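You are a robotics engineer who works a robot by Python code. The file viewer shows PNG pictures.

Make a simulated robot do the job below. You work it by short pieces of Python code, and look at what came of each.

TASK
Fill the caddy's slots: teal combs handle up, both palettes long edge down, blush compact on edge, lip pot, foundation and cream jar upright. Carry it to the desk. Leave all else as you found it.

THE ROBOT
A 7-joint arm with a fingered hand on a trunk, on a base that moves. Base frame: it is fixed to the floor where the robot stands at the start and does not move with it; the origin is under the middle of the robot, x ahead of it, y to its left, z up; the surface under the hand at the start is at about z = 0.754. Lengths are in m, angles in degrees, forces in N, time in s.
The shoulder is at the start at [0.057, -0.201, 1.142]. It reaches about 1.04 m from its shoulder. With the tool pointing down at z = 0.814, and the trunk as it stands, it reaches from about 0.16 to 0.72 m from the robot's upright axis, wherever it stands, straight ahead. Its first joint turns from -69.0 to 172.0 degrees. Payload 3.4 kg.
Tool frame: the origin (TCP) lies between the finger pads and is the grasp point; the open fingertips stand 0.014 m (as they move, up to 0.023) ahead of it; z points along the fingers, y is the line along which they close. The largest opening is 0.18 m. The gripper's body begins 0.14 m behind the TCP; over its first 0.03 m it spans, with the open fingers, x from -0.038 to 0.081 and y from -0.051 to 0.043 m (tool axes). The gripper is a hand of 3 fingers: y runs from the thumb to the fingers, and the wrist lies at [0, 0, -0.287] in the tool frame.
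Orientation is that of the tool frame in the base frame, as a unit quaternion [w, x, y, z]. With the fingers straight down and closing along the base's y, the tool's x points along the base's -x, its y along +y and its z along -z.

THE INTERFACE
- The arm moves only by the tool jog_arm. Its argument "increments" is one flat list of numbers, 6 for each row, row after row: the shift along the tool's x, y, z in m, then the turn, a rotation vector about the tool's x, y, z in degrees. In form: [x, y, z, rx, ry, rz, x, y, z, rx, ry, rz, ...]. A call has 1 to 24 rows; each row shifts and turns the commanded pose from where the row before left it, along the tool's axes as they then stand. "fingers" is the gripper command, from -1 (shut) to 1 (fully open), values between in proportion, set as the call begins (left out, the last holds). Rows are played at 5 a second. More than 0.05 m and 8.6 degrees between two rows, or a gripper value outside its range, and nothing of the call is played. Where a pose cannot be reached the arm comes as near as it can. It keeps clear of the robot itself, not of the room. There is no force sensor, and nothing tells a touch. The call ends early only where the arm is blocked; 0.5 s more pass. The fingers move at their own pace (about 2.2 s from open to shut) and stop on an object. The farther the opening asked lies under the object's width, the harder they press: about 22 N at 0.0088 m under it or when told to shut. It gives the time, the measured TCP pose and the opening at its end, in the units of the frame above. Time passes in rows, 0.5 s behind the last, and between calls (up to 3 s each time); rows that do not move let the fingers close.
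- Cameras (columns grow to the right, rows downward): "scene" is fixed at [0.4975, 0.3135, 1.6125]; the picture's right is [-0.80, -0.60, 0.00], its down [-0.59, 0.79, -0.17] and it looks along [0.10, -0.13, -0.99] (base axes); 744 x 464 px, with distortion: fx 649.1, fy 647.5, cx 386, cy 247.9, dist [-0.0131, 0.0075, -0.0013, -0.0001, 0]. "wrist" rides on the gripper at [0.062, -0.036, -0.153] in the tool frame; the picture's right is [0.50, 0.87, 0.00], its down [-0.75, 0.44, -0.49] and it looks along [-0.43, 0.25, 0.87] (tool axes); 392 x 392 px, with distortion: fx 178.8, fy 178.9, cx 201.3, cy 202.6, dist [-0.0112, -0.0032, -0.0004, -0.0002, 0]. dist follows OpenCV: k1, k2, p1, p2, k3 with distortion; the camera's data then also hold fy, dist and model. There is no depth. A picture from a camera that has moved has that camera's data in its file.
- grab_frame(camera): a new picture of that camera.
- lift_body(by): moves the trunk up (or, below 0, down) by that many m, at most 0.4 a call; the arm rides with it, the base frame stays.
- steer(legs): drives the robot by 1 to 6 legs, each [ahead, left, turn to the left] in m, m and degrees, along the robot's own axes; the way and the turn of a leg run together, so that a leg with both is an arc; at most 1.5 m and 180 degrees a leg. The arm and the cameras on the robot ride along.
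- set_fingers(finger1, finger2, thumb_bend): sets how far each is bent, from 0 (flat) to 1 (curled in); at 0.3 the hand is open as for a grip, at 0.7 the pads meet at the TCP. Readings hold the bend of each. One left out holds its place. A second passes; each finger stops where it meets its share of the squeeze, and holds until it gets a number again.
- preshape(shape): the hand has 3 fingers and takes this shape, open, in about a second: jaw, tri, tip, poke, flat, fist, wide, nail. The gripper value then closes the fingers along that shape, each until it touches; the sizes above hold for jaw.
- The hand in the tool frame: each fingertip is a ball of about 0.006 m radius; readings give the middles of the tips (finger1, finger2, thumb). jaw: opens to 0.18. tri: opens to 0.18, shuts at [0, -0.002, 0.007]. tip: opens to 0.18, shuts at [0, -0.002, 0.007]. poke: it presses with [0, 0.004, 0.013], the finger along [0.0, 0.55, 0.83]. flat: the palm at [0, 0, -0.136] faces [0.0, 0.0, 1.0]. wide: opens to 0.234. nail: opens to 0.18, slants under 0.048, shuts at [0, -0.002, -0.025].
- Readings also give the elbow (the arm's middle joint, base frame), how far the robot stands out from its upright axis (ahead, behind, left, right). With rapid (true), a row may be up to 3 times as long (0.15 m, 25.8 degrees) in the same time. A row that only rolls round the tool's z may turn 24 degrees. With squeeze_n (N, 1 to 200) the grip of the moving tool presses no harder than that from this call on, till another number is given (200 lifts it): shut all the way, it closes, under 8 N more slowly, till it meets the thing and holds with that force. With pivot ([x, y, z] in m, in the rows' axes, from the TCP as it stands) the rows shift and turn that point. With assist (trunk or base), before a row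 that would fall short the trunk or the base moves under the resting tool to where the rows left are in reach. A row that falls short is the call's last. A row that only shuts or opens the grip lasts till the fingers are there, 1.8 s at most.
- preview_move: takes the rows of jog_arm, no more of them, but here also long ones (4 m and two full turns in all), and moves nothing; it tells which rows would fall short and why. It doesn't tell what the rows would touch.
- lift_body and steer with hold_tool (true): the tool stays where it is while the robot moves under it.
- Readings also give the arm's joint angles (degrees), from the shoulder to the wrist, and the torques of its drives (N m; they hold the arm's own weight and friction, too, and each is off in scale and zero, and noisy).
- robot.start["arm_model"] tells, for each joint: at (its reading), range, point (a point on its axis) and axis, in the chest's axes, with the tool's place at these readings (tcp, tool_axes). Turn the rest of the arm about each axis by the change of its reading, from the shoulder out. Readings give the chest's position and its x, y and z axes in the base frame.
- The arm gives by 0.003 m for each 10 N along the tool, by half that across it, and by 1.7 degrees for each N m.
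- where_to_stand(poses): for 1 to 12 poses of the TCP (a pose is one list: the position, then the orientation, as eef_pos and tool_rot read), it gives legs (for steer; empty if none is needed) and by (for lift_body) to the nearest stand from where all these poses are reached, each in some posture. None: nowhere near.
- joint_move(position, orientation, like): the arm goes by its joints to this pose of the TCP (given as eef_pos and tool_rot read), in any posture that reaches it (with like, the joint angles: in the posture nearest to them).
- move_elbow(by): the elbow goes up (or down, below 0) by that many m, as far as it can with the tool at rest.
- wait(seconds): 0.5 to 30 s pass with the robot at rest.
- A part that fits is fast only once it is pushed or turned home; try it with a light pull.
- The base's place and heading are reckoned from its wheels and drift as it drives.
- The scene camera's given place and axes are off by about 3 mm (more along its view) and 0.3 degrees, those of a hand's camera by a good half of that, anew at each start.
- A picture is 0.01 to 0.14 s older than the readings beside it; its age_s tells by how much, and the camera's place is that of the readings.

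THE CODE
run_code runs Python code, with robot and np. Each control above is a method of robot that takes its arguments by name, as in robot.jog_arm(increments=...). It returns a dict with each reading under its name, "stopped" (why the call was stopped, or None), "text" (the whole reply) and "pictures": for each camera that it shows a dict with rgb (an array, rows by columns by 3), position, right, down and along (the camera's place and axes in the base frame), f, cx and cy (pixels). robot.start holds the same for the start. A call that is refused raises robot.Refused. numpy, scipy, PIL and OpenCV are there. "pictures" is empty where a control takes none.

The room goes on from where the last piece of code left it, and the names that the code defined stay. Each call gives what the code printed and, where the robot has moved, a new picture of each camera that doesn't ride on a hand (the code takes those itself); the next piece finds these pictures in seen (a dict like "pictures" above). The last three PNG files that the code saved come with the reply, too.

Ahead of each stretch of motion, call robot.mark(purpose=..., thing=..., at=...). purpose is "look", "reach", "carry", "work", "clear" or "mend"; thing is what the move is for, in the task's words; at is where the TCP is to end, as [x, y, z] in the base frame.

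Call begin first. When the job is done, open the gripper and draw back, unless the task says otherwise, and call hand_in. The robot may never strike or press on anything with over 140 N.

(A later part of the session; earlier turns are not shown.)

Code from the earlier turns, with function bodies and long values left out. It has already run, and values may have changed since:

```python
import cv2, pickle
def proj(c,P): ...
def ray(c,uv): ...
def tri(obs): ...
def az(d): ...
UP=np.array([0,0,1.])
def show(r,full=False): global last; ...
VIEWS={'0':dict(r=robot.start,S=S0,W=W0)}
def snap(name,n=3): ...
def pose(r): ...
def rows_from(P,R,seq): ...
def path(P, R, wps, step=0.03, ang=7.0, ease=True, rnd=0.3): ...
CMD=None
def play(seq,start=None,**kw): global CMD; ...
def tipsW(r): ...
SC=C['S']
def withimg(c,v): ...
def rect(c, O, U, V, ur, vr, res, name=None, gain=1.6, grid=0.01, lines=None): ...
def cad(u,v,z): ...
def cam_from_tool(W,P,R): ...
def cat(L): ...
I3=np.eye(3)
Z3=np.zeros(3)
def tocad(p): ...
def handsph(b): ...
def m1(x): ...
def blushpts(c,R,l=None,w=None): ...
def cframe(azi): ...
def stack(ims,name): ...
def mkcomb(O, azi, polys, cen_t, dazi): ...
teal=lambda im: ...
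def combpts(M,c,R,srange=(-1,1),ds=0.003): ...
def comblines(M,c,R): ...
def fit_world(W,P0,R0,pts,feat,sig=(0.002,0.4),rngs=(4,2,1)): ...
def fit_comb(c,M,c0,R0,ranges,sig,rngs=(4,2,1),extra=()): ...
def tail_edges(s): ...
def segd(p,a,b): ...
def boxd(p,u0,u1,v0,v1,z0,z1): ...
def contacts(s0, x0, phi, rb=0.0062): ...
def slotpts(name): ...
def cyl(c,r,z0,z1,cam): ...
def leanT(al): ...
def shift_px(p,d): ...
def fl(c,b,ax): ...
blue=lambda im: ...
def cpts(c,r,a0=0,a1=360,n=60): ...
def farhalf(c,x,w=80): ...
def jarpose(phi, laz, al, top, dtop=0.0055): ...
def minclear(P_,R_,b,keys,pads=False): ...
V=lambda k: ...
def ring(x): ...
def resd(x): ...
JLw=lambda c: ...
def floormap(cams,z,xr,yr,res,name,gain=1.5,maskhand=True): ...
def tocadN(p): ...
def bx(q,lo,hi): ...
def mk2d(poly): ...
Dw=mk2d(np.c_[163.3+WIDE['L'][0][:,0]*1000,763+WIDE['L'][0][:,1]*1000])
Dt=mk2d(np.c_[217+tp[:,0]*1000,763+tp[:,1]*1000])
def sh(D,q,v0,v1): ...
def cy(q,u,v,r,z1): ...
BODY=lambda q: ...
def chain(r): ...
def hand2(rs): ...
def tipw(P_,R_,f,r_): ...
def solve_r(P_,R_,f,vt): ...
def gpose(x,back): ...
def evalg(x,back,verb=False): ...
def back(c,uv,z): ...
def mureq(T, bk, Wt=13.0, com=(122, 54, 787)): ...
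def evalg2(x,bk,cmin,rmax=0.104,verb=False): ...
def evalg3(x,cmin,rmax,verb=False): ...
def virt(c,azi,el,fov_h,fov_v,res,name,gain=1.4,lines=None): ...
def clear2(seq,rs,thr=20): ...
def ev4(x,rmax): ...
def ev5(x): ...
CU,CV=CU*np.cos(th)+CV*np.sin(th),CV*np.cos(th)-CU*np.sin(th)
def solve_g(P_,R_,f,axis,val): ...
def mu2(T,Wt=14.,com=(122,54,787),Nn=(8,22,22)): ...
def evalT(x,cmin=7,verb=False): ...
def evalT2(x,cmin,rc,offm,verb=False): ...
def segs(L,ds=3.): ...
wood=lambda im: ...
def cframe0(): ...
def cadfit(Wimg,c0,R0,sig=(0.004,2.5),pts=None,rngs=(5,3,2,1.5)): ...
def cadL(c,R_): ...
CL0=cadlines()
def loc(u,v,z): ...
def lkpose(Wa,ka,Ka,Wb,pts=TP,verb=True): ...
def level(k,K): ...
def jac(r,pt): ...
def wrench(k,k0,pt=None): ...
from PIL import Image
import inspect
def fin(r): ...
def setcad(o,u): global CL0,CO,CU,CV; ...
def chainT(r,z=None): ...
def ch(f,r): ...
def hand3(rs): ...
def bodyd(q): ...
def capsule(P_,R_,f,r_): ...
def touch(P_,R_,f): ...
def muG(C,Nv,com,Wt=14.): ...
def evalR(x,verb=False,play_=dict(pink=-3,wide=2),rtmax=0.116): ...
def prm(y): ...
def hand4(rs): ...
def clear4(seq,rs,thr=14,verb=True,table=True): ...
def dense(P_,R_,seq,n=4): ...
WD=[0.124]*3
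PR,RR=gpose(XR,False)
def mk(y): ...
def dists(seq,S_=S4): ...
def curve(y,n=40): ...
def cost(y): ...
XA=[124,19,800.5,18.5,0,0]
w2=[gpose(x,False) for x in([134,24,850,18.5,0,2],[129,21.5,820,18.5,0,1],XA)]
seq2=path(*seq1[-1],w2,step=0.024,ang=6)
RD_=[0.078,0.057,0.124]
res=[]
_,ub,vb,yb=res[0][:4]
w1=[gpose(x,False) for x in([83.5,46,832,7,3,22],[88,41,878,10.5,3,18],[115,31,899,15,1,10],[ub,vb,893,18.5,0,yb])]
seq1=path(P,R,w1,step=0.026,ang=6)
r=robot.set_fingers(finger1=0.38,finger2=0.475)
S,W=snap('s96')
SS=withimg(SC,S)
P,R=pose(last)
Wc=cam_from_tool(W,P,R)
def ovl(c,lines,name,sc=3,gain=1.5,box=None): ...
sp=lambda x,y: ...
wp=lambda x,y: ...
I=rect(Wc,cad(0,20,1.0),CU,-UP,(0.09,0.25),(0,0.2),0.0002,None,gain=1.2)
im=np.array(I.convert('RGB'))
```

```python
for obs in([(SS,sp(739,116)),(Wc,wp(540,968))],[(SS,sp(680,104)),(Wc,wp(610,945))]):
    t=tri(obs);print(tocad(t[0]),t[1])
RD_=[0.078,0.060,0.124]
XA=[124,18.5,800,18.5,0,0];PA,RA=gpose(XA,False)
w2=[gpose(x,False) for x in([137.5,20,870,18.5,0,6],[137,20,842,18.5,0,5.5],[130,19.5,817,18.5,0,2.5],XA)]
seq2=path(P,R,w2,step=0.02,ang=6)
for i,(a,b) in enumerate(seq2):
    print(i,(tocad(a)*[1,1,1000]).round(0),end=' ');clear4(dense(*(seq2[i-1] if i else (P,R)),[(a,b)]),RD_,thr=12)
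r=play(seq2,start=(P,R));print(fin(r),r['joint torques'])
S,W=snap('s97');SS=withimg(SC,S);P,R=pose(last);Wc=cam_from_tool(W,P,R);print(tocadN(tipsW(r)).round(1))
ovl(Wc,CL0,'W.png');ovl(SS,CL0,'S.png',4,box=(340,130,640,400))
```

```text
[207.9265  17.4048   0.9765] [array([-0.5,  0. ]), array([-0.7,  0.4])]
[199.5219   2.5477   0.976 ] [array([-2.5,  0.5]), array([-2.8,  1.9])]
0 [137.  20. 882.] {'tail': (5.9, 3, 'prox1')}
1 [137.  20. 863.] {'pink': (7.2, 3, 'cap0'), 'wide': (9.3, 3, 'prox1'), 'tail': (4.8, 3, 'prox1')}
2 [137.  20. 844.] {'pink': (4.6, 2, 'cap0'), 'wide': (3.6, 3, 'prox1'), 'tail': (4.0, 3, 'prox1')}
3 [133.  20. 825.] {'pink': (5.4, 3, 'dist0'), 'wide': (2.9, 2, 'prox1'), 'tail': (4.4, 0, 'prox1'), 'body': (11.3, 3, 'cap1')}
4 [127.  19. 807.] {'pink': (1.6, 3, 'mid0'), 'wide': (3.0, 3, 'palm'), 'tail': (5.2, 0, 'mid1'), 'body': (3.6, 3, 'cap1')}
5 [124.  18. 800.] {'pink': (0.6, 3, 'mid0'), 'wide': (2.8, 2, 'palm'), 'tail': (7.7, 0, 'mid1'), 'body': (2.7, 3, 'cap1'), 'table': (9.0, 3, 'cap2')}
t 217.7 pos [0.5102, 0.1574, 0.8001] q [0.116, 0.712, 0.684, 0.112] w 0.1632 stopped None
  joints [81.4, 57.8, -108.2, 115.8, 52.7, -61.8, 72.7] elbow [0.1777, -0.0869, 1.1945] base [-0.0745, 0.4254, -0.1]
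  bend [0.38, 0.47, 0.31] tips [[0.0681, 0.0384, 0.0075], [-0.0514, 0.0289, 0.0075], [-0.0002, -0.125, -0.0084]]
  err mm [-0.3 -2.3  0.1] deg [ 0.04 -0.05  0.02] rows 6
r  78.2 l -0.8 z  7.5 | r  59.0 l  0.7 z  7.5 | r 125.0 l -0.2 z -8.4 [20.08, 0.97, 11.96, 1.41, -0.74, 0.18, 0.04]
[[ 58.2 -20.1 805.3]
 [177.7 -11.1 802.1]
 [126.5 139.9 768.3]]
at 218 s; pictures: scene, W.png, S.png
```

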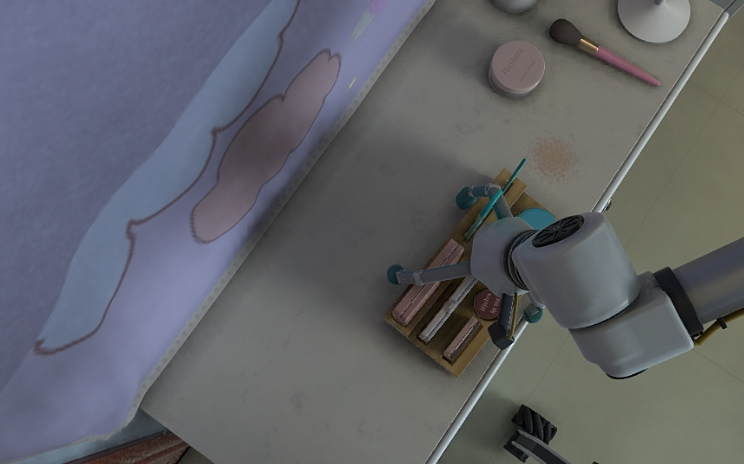

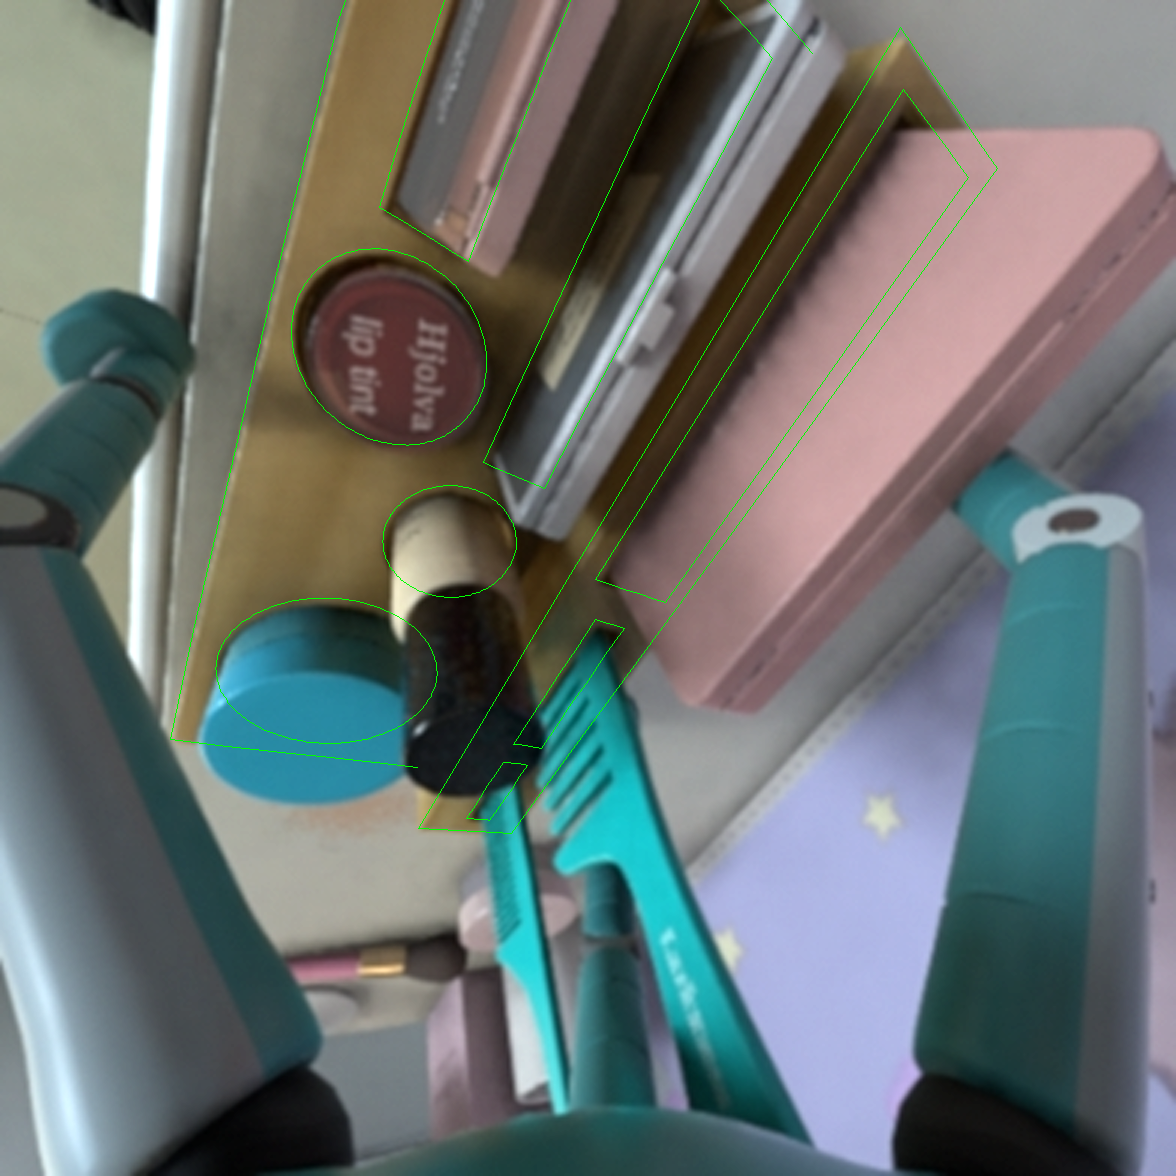

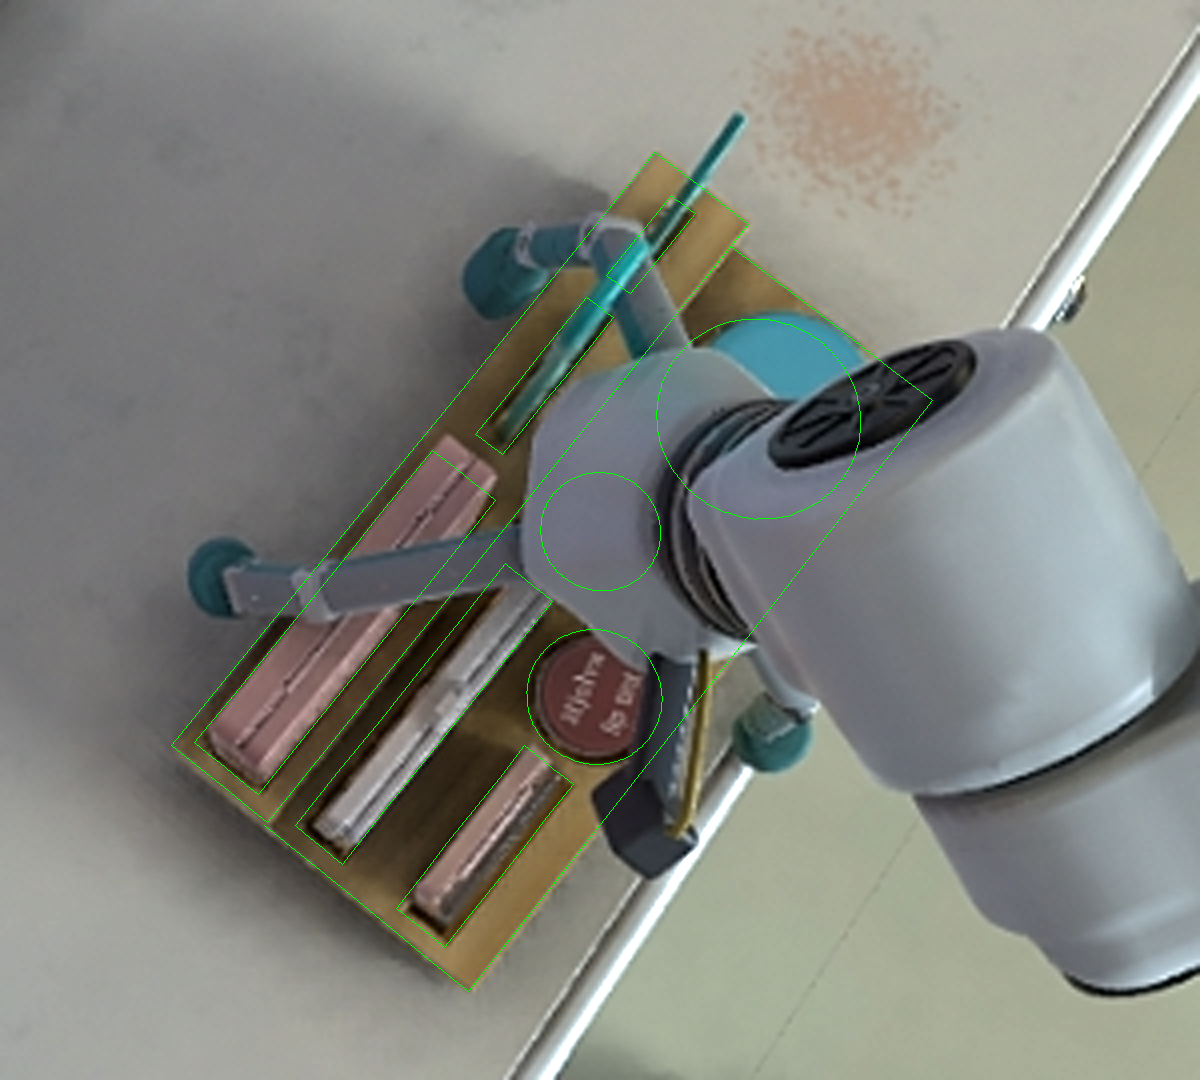

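```python
def bodyd(q):
    return np.minimum(bx(q,(0,0.3,755),(242.6,117.5,789)),bx(q,(0,0.3,755),(242.6,38,816.5)))
for x in([124,13,797,17.5,0,0],[124,13.5,797.5,18,0,0],[124,12,798,18.5,0,0]): evalR(x,True)
XR=[124,13,797.5,18,0,0];PR,RR=gpose(XR,False)
r=play([(PR,RR)],start=(P,R))
r=robot.set_fingers(finger1=0.54,finger2=0.54);show(r);print(fin(r),r['joint torques'])
S,W=snap('s98');SS=withimg(SC,S);P,R=pose(last);Wc=cam_from_tool(W,P,R);print(tocadN(tipsW(r)).round(1),tocad(P))
ovl(Wc,CL0,'W.png');ovl(SS,CL0,'S.png',4,box=(340,130,640,400))
```

```text
[124.   13.  797.   17.5   0.    0. ] r [0.032 0.032 0.115] mu [0.44 0.4  0.4 ] delta [np.float64(-3.5), np.float64(-3.5), np.float64(3.2)] pen 3.2 
 tips [[96.6, -4.2, 795.1], [151.4, -4.2, 795.1], [124.0, 124.3, 766.9]] contact z [795, 795, 790] 
 {'pink': (-2.92, 'mid0'), 'wide': (-4.45, 'palm')}
[124.   13.5 797.5  18.    0.    0. ] r [0.033 0.033 0.115] mu [0.43 0.38 0.4 ] delta [np.float64(-2.8), np.float64(-2.8), np.float64(2.5)] pen 2.5 
 tips [[95.7, -4.2, 795.9], [152.3, -4.2, 795.9], [124.0, 124.0, 766.3]] contact z [796, 796, 789] 
 {'pink': (-2.96, 'mid0'), 'wide': (-2.94, 'palm')}
[124.   12.  798.   18.5   0.    0. ] r [0.029 0.029 0.116] mu [0.44 0.39 0.41] delta [np.float64(-2.9), np.float64(-2.9), np.float64(2.9)] pen 3.0 
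 tips [[98.5, -4.2, 796.0], [149.5, -4.2, 796.0], [124.0, 124.2, 766.2]] contact z [796, 796, 789] 
 {'pink': (-3.01, 'mid0'), 'wide': (-3.13, 'palm')}
t 218.4 pos [0.5176, 0.1602, 0.7958] q [0.111, 0.713, 0.684, 0.108] w 0.1632 stopped None
  joints [81.4, 56.6, -107.9, 114.0, 54.5, -61.8, 71.7] elbow [0.1824, -0.0844, 1.1914] base [-0.0746, 0.4254, -0.1]
  bend [0.38, 0.47, 0.31] tips [[0.0681, 0.0384, 0.0075], [-0.0514, 0.0289, 0.0075], [-0.0002, -0.125, -0.0084]]
  err mm [ 1.6  0.7 -1.7] deg [ 0.13  0.18 -0.05] rows 1
t 219.3 pos [0.5176, 0.16, 0.7962] q [0.11, 0.714, 0.683, 0.108] w 0.1366 stopped None
  joints [81.4, 56.6, -107.9, 114.0, 54.5, -61.8, 71.7] elbow [0.1843, -0.082, 1.1933] base [-0.0745, 0.4254, -0.1]
  bend [0.54, 0.54, 0.31] tips [[0.0372, 0.0212, 0.0071], [-0.0371, 0.0228, 0.0086], [-0.0002, -0.125, -0.0084]]
r  42.8 l -0.2 z  7.1 | r  43.5 l -1.2 z  8.6 | r 125.0 l -0.2 z -8.4 [21.05, 1.98, 11.62, 1.0, -0.8, 0.22, 0.02]
[[ 86.3 -11.1 796. ]
 [160.6 -12.8 794.8]
 [123.1 133.  766.1]] [123.3915  11.4024   0.7962]
at 219 s; pictures: scene, W.png, S.png
```

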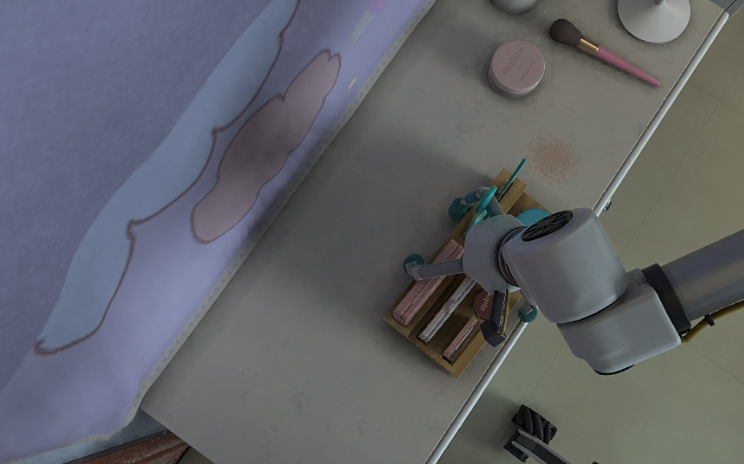

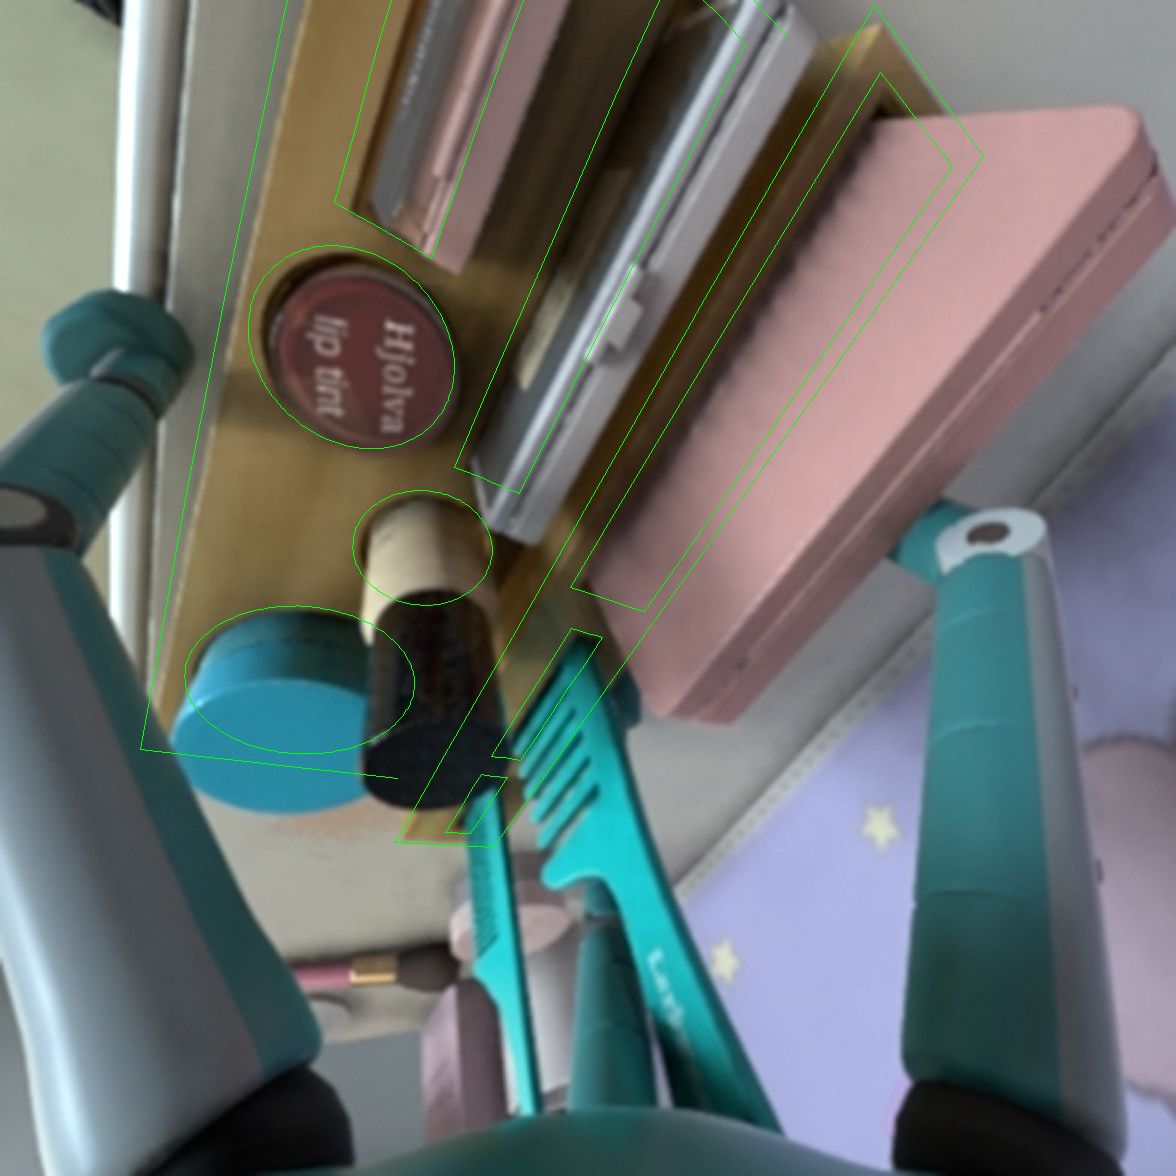

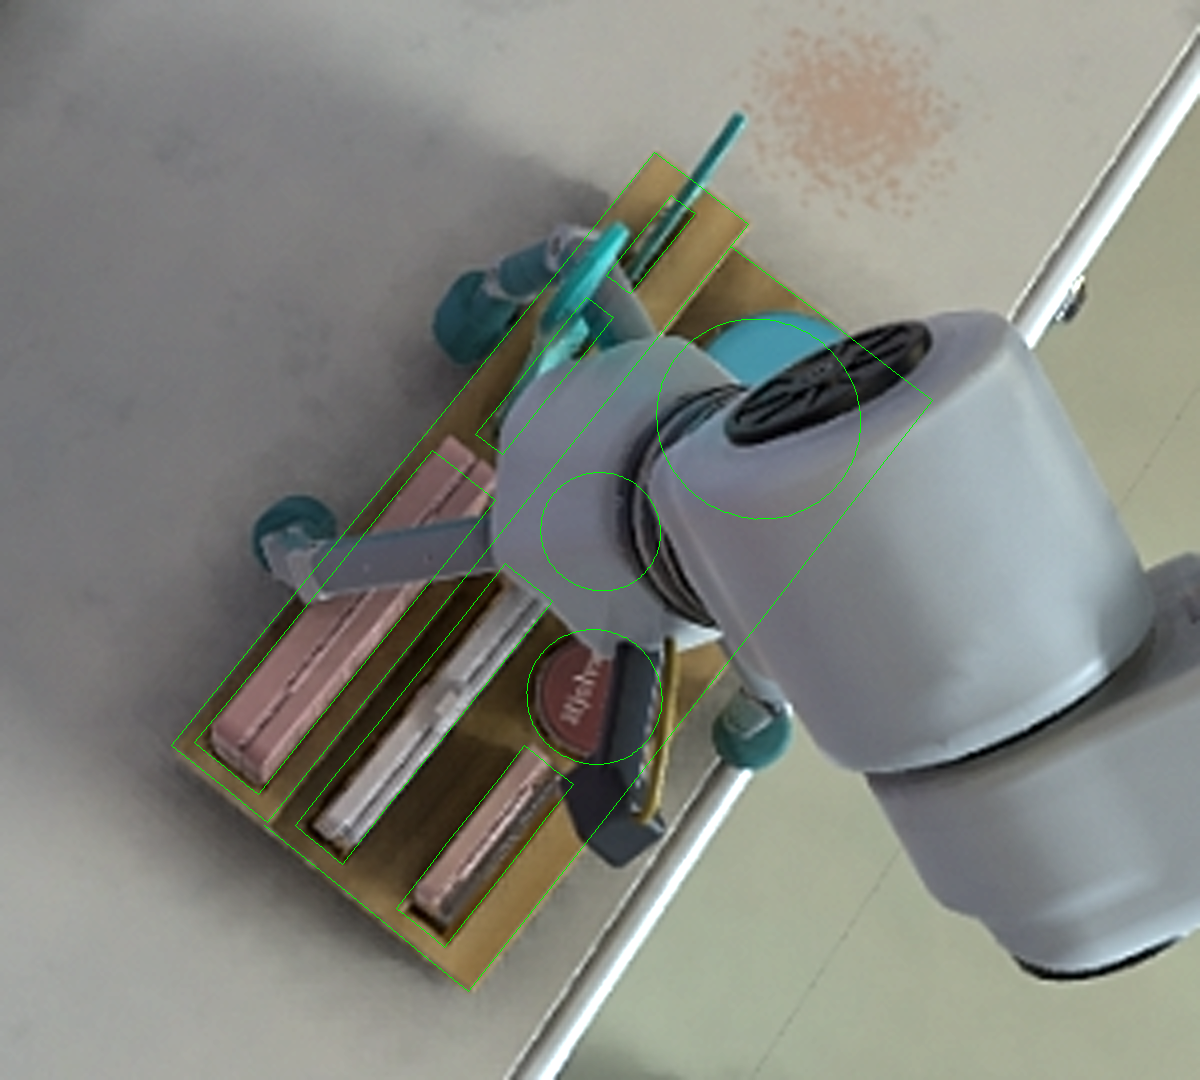

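```python
r=robot.set_fingers(finger1=0.72,finger2=0.72,thumb_bend=0.46);show(r);print(fin(r),r['joint torques'])
S,W=snap('s99');SS=withimg(SC,S);P,R=pose(last);Wc=cam_from_tool(W,P,R);print(tocadN(tipsW(r)).round(1),tocad(P))
wrench('s99','s98')
ovl(Wc,CL0,'W.png');ovl(SS,CL0,'S.png',4,box=(340,130,640,400))
```

```text
t 220.4 pos [0.5157, 0.1601, 0.7976] q [0.109, 0.714, 0.684, 0.105] w 0.1187 stopped None
  joints [81.6, 56.6, -107.9, 113.9, 55.1, -61.9, 71.4] elbow [0.1843, -0.082, 1.1933] base [-0.0746, 0.4254, -0.1]
  bend [0.59, 0.6, 0.32] tips [[0.0231, 0.0171, 0.0081], [-0.0236, 0.0177, 0.008], [0.0004, -0.1136, -0.0033]]
r  28.6 l  3.3 z  8.1 | r  29.3 l -3.5 z  8.0 | r 113.6 l  0.4 z -3.3 [22.58, 1.3, 13.71, 0.16, -1.75, 0.69, 0.03]
[[100.3  -5.5 795. ]
 [147.   -5.9 795.2]
 [122.7 122.7 766.8]] [123.3683  13.3049   0.7976]
s99 force by hand [3.8 0.5 0.5] torque [-0.08 -0.02 -0.04] res [-0.5  -0.16  0.37  0.03 -0.01 -0.01  0.  ]
at 220 s; pictures: scene, W.png, S.png
```

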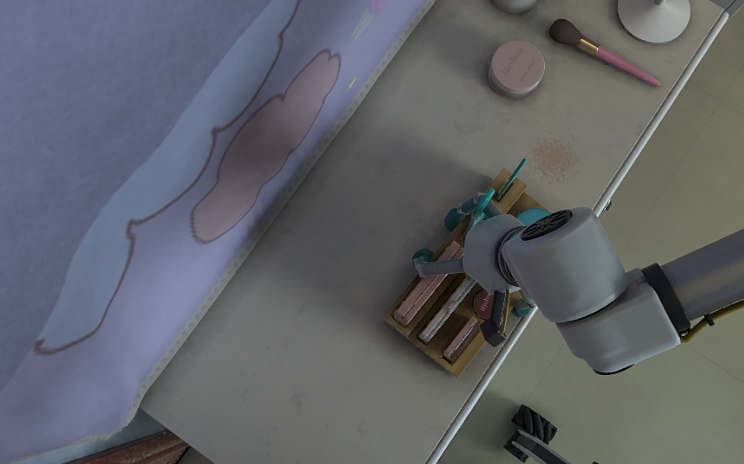

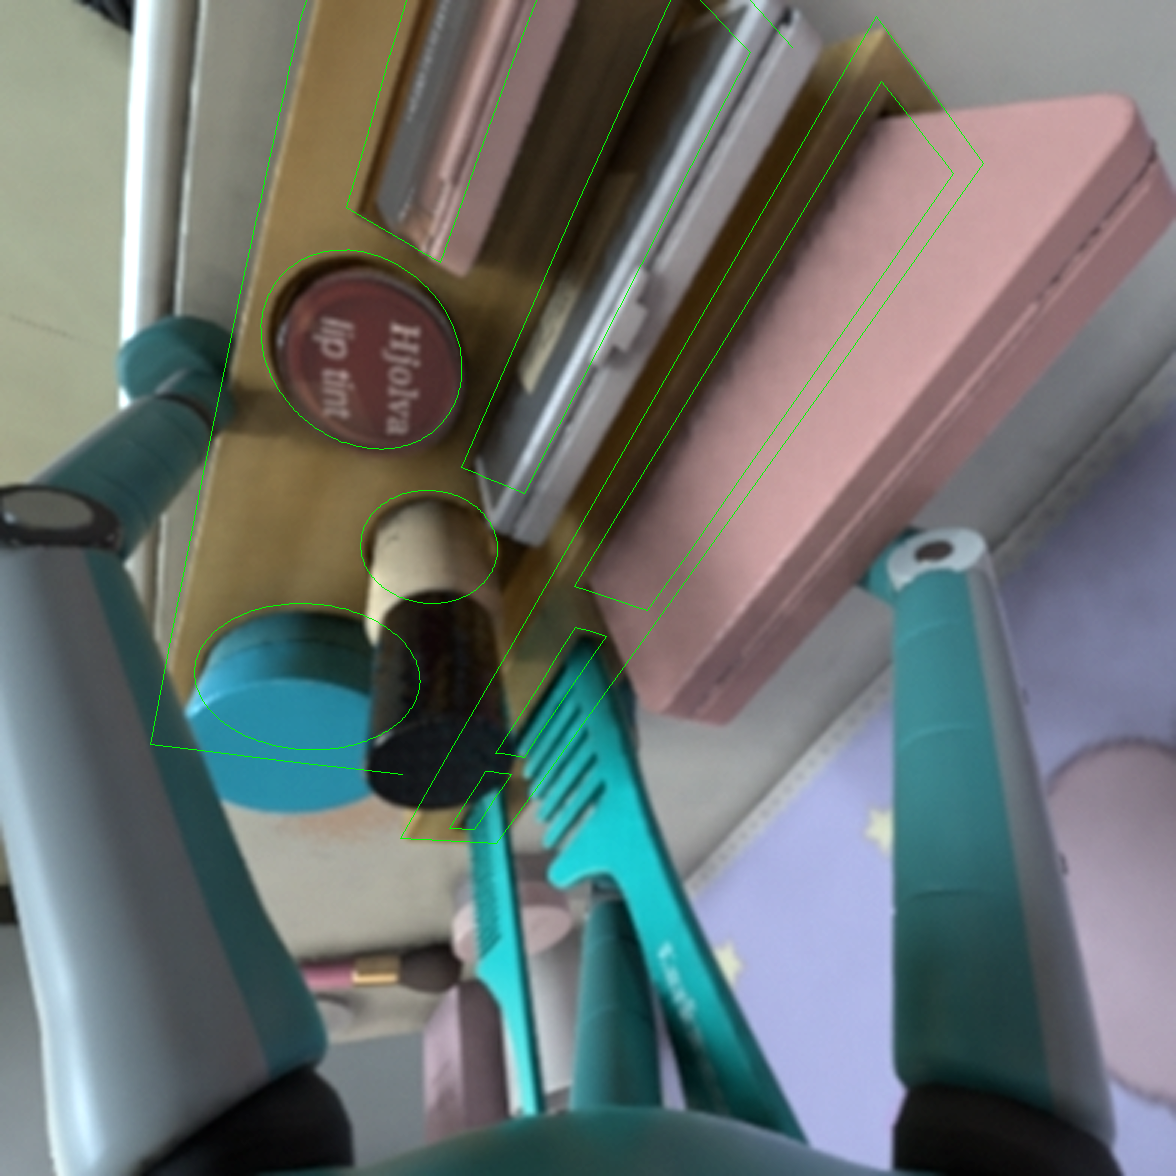

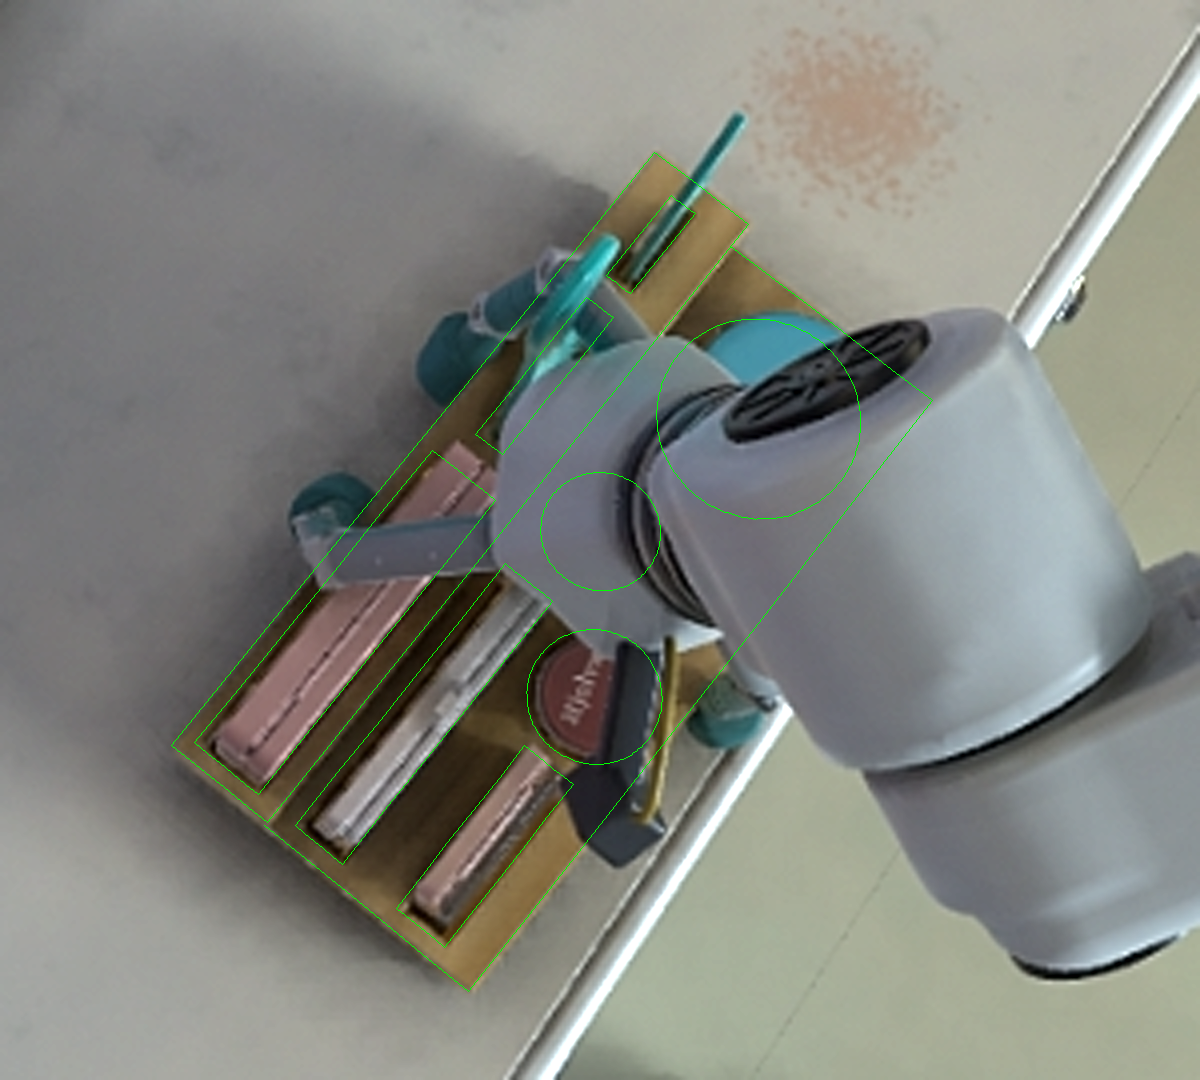

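```python
P99,R99=pose(last);W99=W
k9=R99.T@(cad(0,0,0.755)-P99)+R99.T@(-CV*0.001);K9=R99.T@np.c_[CU,-CV,UP]
def pick(px,z):
    c=cam_from_tool(W99,Z3,I3);d=ray(c,wp(*px))[0];o=np.array(c['position'])
    ol=K9.T@(o-k9);dl=K9.T@d;return ol+dl*((z-755)/1000-ol[2])/dl[2]
TP2=np.array([pick(p,z) for p,z in[((340,340),795),((405,350),795),((395,410),795),((335,400),795),((358,208),789),((300,268),789),((385,520),789),((480,520),789),((884,30),816.5),((888,88),816.5),((585,588),816.5),((585,640),816.5),((410,835),816.5),((250,622),789),((625,320),827),((640,185),805),((560,330),800),((440,200),824),((270,690),817),((280,808),817),((260,290),789),((500,540),827)]])
robot.mark(purpose='carry',thing='caddy',at=[float(x) for x in PR+UP*0.016])
r=play([(PR+UP*d/1000,RR) for d in(2,6,11,16)],start=(PR,RR));print(fin(r),r['joint torques'])
S,W=snap('s100');SS=withimg(SC,S);P,R=pose(last);Wc=cam_from_tool(W,P,R);print(tocadN(tipsW(r)).round(1),tocad(P))
wrench('s100','s98');k10,K10=lkpose(W99,k9,K9,W,TP2);level(k10,K10)
print((np.array(r['fingertips'])-k10)@K10*1000)
ovl(Wc,cadL(P+R@k10,R@K10),'W.png');ovl(SS,CL0,'S.png',4,box=(340,130,640,400))
```

```text
t 222.0 pos [0.516, 0.1598, 0.812] q [0.113, 0.714, 0.682, 0.109] w 0.1178 stopped None
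  joints [82.4, 57.2, -107.7, 115.3, 54.9, -62.7, 71.8] elbow [0.1836, -0.0838, 1.202] base [-0.0745, 0.4254, -0.1]
  bend [0.59, 0.59, 0.32] tips [[0.025, 0.018, 0.0083], [-0.0262, 0.0183, 0.0095], [-0.0002, -0.1118, -0.0013]]
  err mm [ 0.   0.3 -1.5] deg [ 0.08 -0.07 -0.3 ] rows 4
r  30.7 l  3.1 z  8.3 | r  31.8 l -2.7 z  9.5 | r 111.8 l -0.2 z -1.3 [26.76, 1.22, 17.88, 2.14, -1.79, 0.54, -0.01]
[[ 98.8  -6.8 809.7]
 [150.   -7.2 808.6]
 [123.2 119.7 778.6]] [123.656  12.993   0.812]
s100 force by hand [-0.6  1.3 13.3] torque [0.06 0.17 0.04] res [-0.74 -0.13  1.05 -0.33  0.03 -0.01 -0.02]
 shift mm (u,-v,z) [  0.1   1.2 -11.5] rot [ 1.97 -0.   -0.69] res px 0.37
 tilt deg 2.63 up [-0.046  0.002  0.999] bottom corners z (BL,BR,FR,FL) [0.7601, 0.7599, 0.7544, 0.7546]
[[  97.5524    4.8488   49.5583]
 [ 148.7431    5.948    48.4305]
 [ 123.9494 -122.5763   24.235 ]]
at 222 s; pictures: scene, W.png, S.png
```

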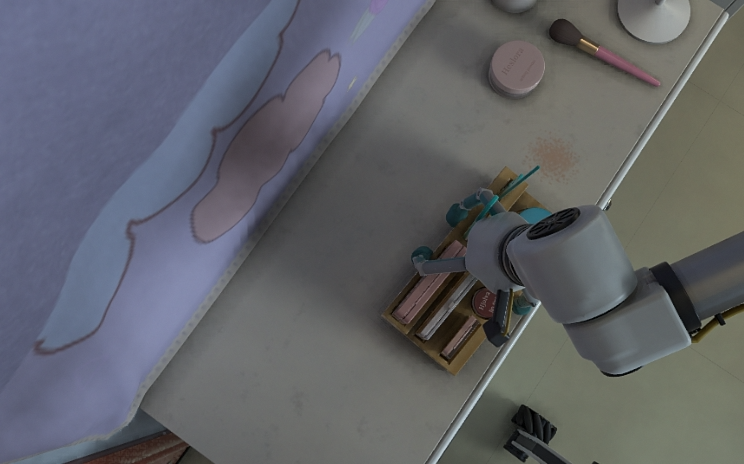

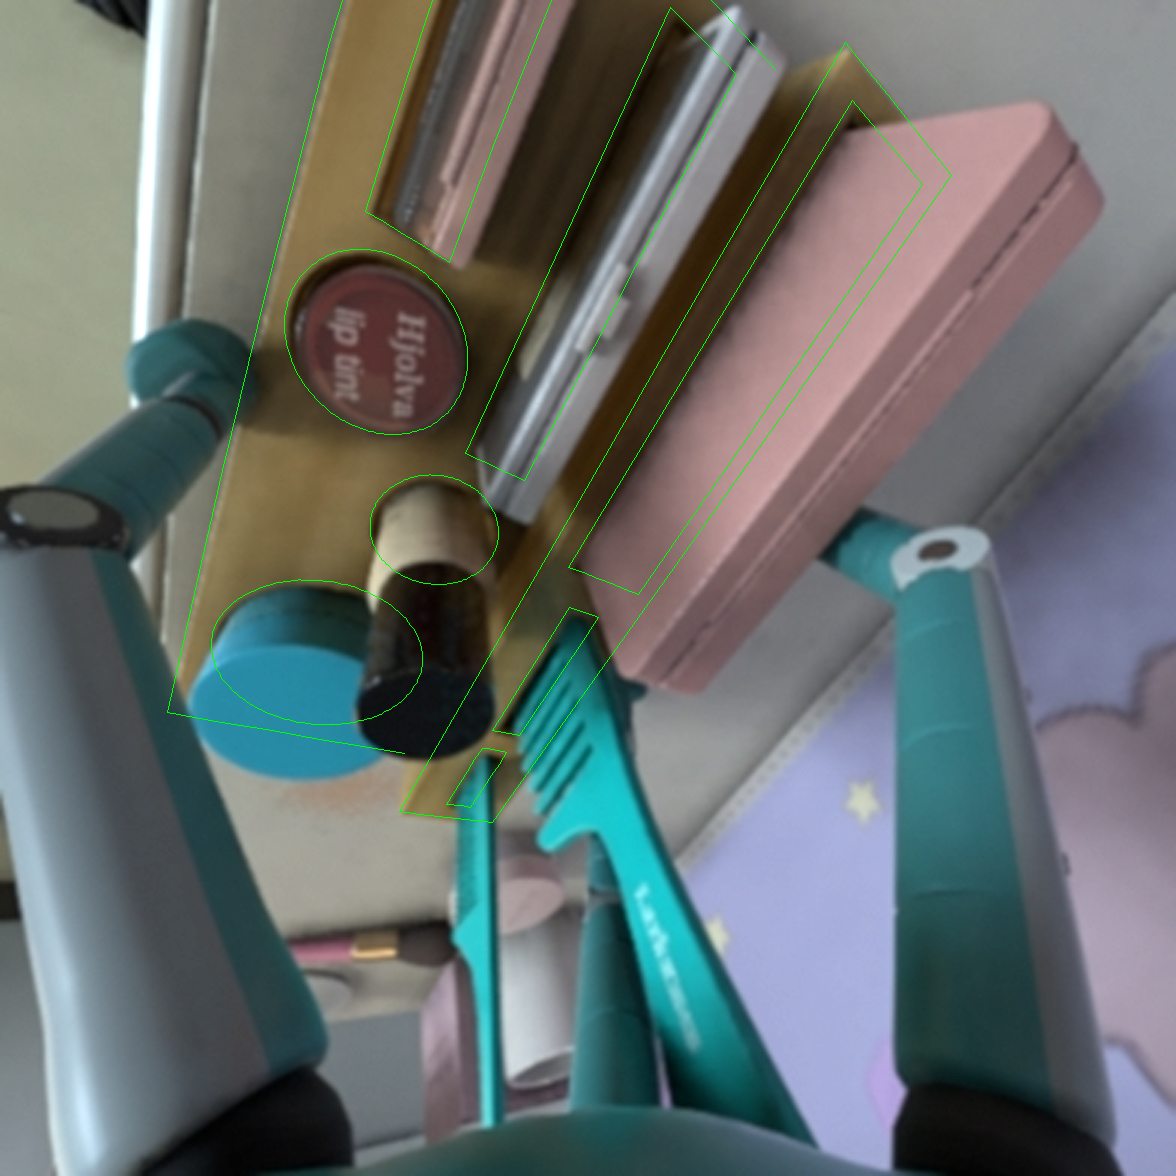

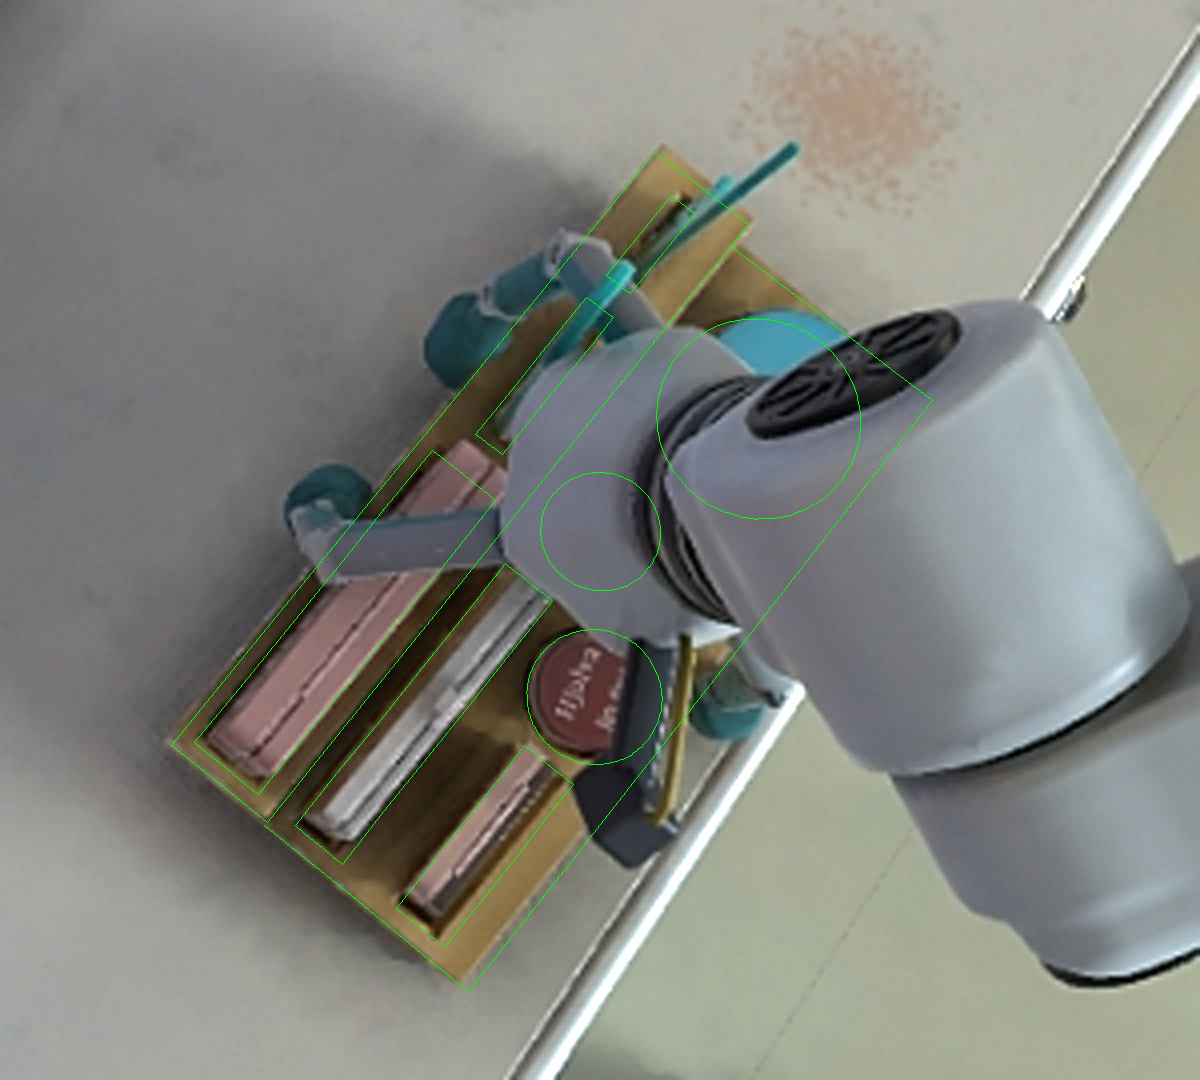

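```python
S,W=snap('s101');k11,K11=lkpose(VIEWS['s100']['W'],k10,K10,W,TP2);level(k11,K11)
g=robot.grab_frame(camera='wrist');print(g['text'][:600])
def wf(k,k0,pt):
    r=VIEWS[k]['r'];J,tcp=jac(r,pt);d=np.array(r['joint torques'])-np.array(VIEWS[k0]['r']['joint torques'])
    sg=np.array([1.5,1.5,1.2,1.0,.1,.1,.07]);F=np.linalg.lstsq(J[:,:3]/sg[:,None],d/sg,rcond=None)[0]
    C=np.linalg.inv((J[:,:3]/sg[:,None]).T@(J[:,:3]/sg[:,None]))
    print(k,k0,'F(u,-v,z)',np.round([F@CU,-F@CV,F[2]],2),'sd',np.sqrt(np.diag(C)).round(2),'res',(d-J[:,:3]@F).round(2))
    return J
pt=tipsW(VIEWS['s95']['r'])[2]-CV*0.005
for k0 in('s87','s94'): J=wf('s95',k0,pt)
print(J.round(3))
for k in ['s96','s97','s98','s99','s100']: print(k,VIEWS[k]['r']['joint torques'])
J=wf('s100','s98',cad(123,54,0.79));print(J.round(3))
```

```text
shift mm (u,-v,z) [0. 0. 0.] rot [ 0.03  0.   -0.01] res px 0.02
 tilt deg 2.66 up [-0.046  0.002  0.999] bottom corners z (BL,BR,FR,FL) [0.7601, 0.7599, 0.7544, 0.7546]
taken
s95 s87 F(u,-v,z) [ 1.49  3.2  -1.28] sd [0.38 0.54 2.2 ] res [ 0.64  0.77  1.28 -0.45  0.07  0.04 -0.13]
s95 s94 F(u,-v,z) [ 1.65  2.25 -0.34] sd [0.38 0.54 2.2 ] res [ 1.07 -0.1   1.45 -0.8   0.09  0.05 -0.17]
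[[ 0.482 -0.002  0.459 -0.003 -1.    -0.002]
 [-0.06  -0.518  0.007 -0.131  0.002 -0.991]
 [ 0.363  0.269  0.313  0.639 -0.764 -0.086]
 [-0.288  0.337  0.04   0.379  0.215  0.9  ]
 [-0.277  0.107 -0.049  0.39   0.845 -0.366]
 [ 0.119  0.277 -0.054  0.92  -0.372  0.124]
 [-0.031  0.07  -0.007  0.115 -0.044 -0.992]]
s96 [19.64, -0.64, 12.35, 0.3, -0.88, 0.31, -0.02]
s97 [20.08, 0.97, 11.96, 1.41, -0.74, 0.18, 0.04]
s98 [21.05, 1.98, 11.62, 1.0, -0.8, 0.22, 0.02]
s99 [22.58, 1.3, 13.71, 0.16, -1.75, 0.69, 0.03]
s100 [26.76, 1.22, 17.88, 2.14, -1.79, 0.54, -0.01]
s100 s98 F(u,-v,z) [-0.83 -1.33 13.35] sd [1.13 0.39 2.6 ] res [-0.68 -0.42  1.12 -0.34  0.02  0.01 -0.06]
[[ 0.459 -0.003  0.523 -0.003 -1.    -0.003]
 [-0.059 -0.591  0.008 -0.164  0.003 -0.986]
 [ 0.382  0.197  0.409  0.532 -0.842 -0.091]
 [-0.289  0.433  0.054  0.409  0.161  0.898]
 [-0.239  0.084 -0.104  0.443  0.825 -0.35 ]
 [ 0.105  0.28   0.015  0.888 -0.35   0.299]
 [ 0.001  0.043 -0.     0.313 -0.015 -0.949]]
at 222 s; pictures: none, as the robot has not moved
```

```python
robot.mark(purpose='mend',thing='caddy',at=[float(x) for x in PR])
r=play([(PR+UP*d/1000,RR) for d in(13,8,2,-3)],start=(PR+UP*0.016,RR));print(fin(r),r['joint torques'])
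S,W=snap('s102');wrench('s102','s98');k12,K12=lkpose(W99,k9,K9,W,TP2);level(k12,K12);print(((np.array(r['fingertips'])-k12)@K12*1000).round(1))
r=robot.set_fingers(finger1=0.78,finger2=0.78,thumb_bend=0.55);show(r);print(fin(r),r['joint torques'])
S,W=snap('s103');wrench('s103','s98');k13,K13=lkpose(W99,k9,K9,W,TP2);level(k13,K13);print(((np.array(r['fingertips'])-k13)@K13*1000).round(1))
SS=withimg(SC,S);P,R=pose(last);Wc=cam_from_tool(W,P,R)
ovl(Wc,cadL(P+R@k13,R@K13),'W.png');ovl(SS,CL0,'S.png',4,box=(340,130,640,400))
```

```text
t 223.3 pos [0.5184, 0.1616, 0.8033] q [0.108, 0.714, 0.684, 0.105] w 0.1191 stopped None
  joints [81.5, 56.1, -107.5, 113.4, 55.6, -62.1, 71.0] elbow [0.1858, -0.0777, 1.1984] base [-0.0745, 0.4254, -0.1]
  bend [0.59, 0.58, 0.32] tips [[0.0241, 0.0198, 0.0083], [-0.0269, 0.0191, 0.0096], [-0.0006, -0.1112, -0.002]]
  err mm [2.4 2.1 8.8] deg [ 0.15  0.67 -0.13] rows 4
r  30.8 l  5.1 z  8.3 | r  32.8 l -3.1 z  9.6 | r 111.2 l -0.6 z -2.0 [15.73, -0.48, 7.56, 1.89, 0.17, 0.75, 0.05]
s102 force by hand [  0.1   2.8 -10.5] torque [-0.33 -0.14  0.06] res [-0.03 -0.63 -0.46  0.32 -0.04 -0.03  0.02]
 shift mm (u,-v,z) [ 1.9  2.1 -6.1] rot [ 0.42  0.01 -0.67] res px 0.13
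 tilt deg 0.34 up [-0.006 -0.001  1.   ] bottom corners z (BL,BR,FR,FL) [0.7552, 0.7548, 0.7541, 0.7545]
[[  96.8    4.9   46.3]
 [ 147.8    5.1   44.8]
 [ 122.6 -123.2   17.8]]
t 224.1 pos [0.5176, 0.1619, 0.8025] q [0.107, 0.713, 0.685, 0.105] w 0.1185 stopped None
  joints [81.4, 56.1, -107.5, 113.3, 55.8, -62.1, 70.9] elbow [0.1864, -0.0777, 1.1988] base [-0.0746, 0.4254, -0.1]
  bend [0.6, 0.59, 0.32] tips [[0.022, 0.0218, 0.0086], [-0.0243, 0.0198, 0.0102], [0.0004, -0.1096, -0.0021]]
r  30.0 l  7.9 z  8.6 | r  30.9 l -5.0 z 10.2 | r 109.6 l  0.4 z -2.1 [17.92, 1.24, 8.79, 1.25, -0.47, 0.58, 0.16]
s103 force by hand [ 1.   1.3 -7.4] torque [-0.17 -0.26 -0.09] res [ 0.03  0.09 -0.67  0.51 -0.06 -0.01  0.03]
 shift mm (u,-v,z) [ 2.4  3.1 -5.1] rot [ 0.4   0.1  -0.74] res px 0.13
 tilt deg 0.33 up [-0.004 -0.004  1.   ] bottom corners z (BL,BR,FR,FL) [0.7556, 0.7546, 0.7541, 0.7551]
[[  98.2    5.9   45.6]
 [ 144.5    4.9   43.5]
 [ 121.2 -122.7   17.4]]
at 224 s; pictures: scene, W.png, S.png
```

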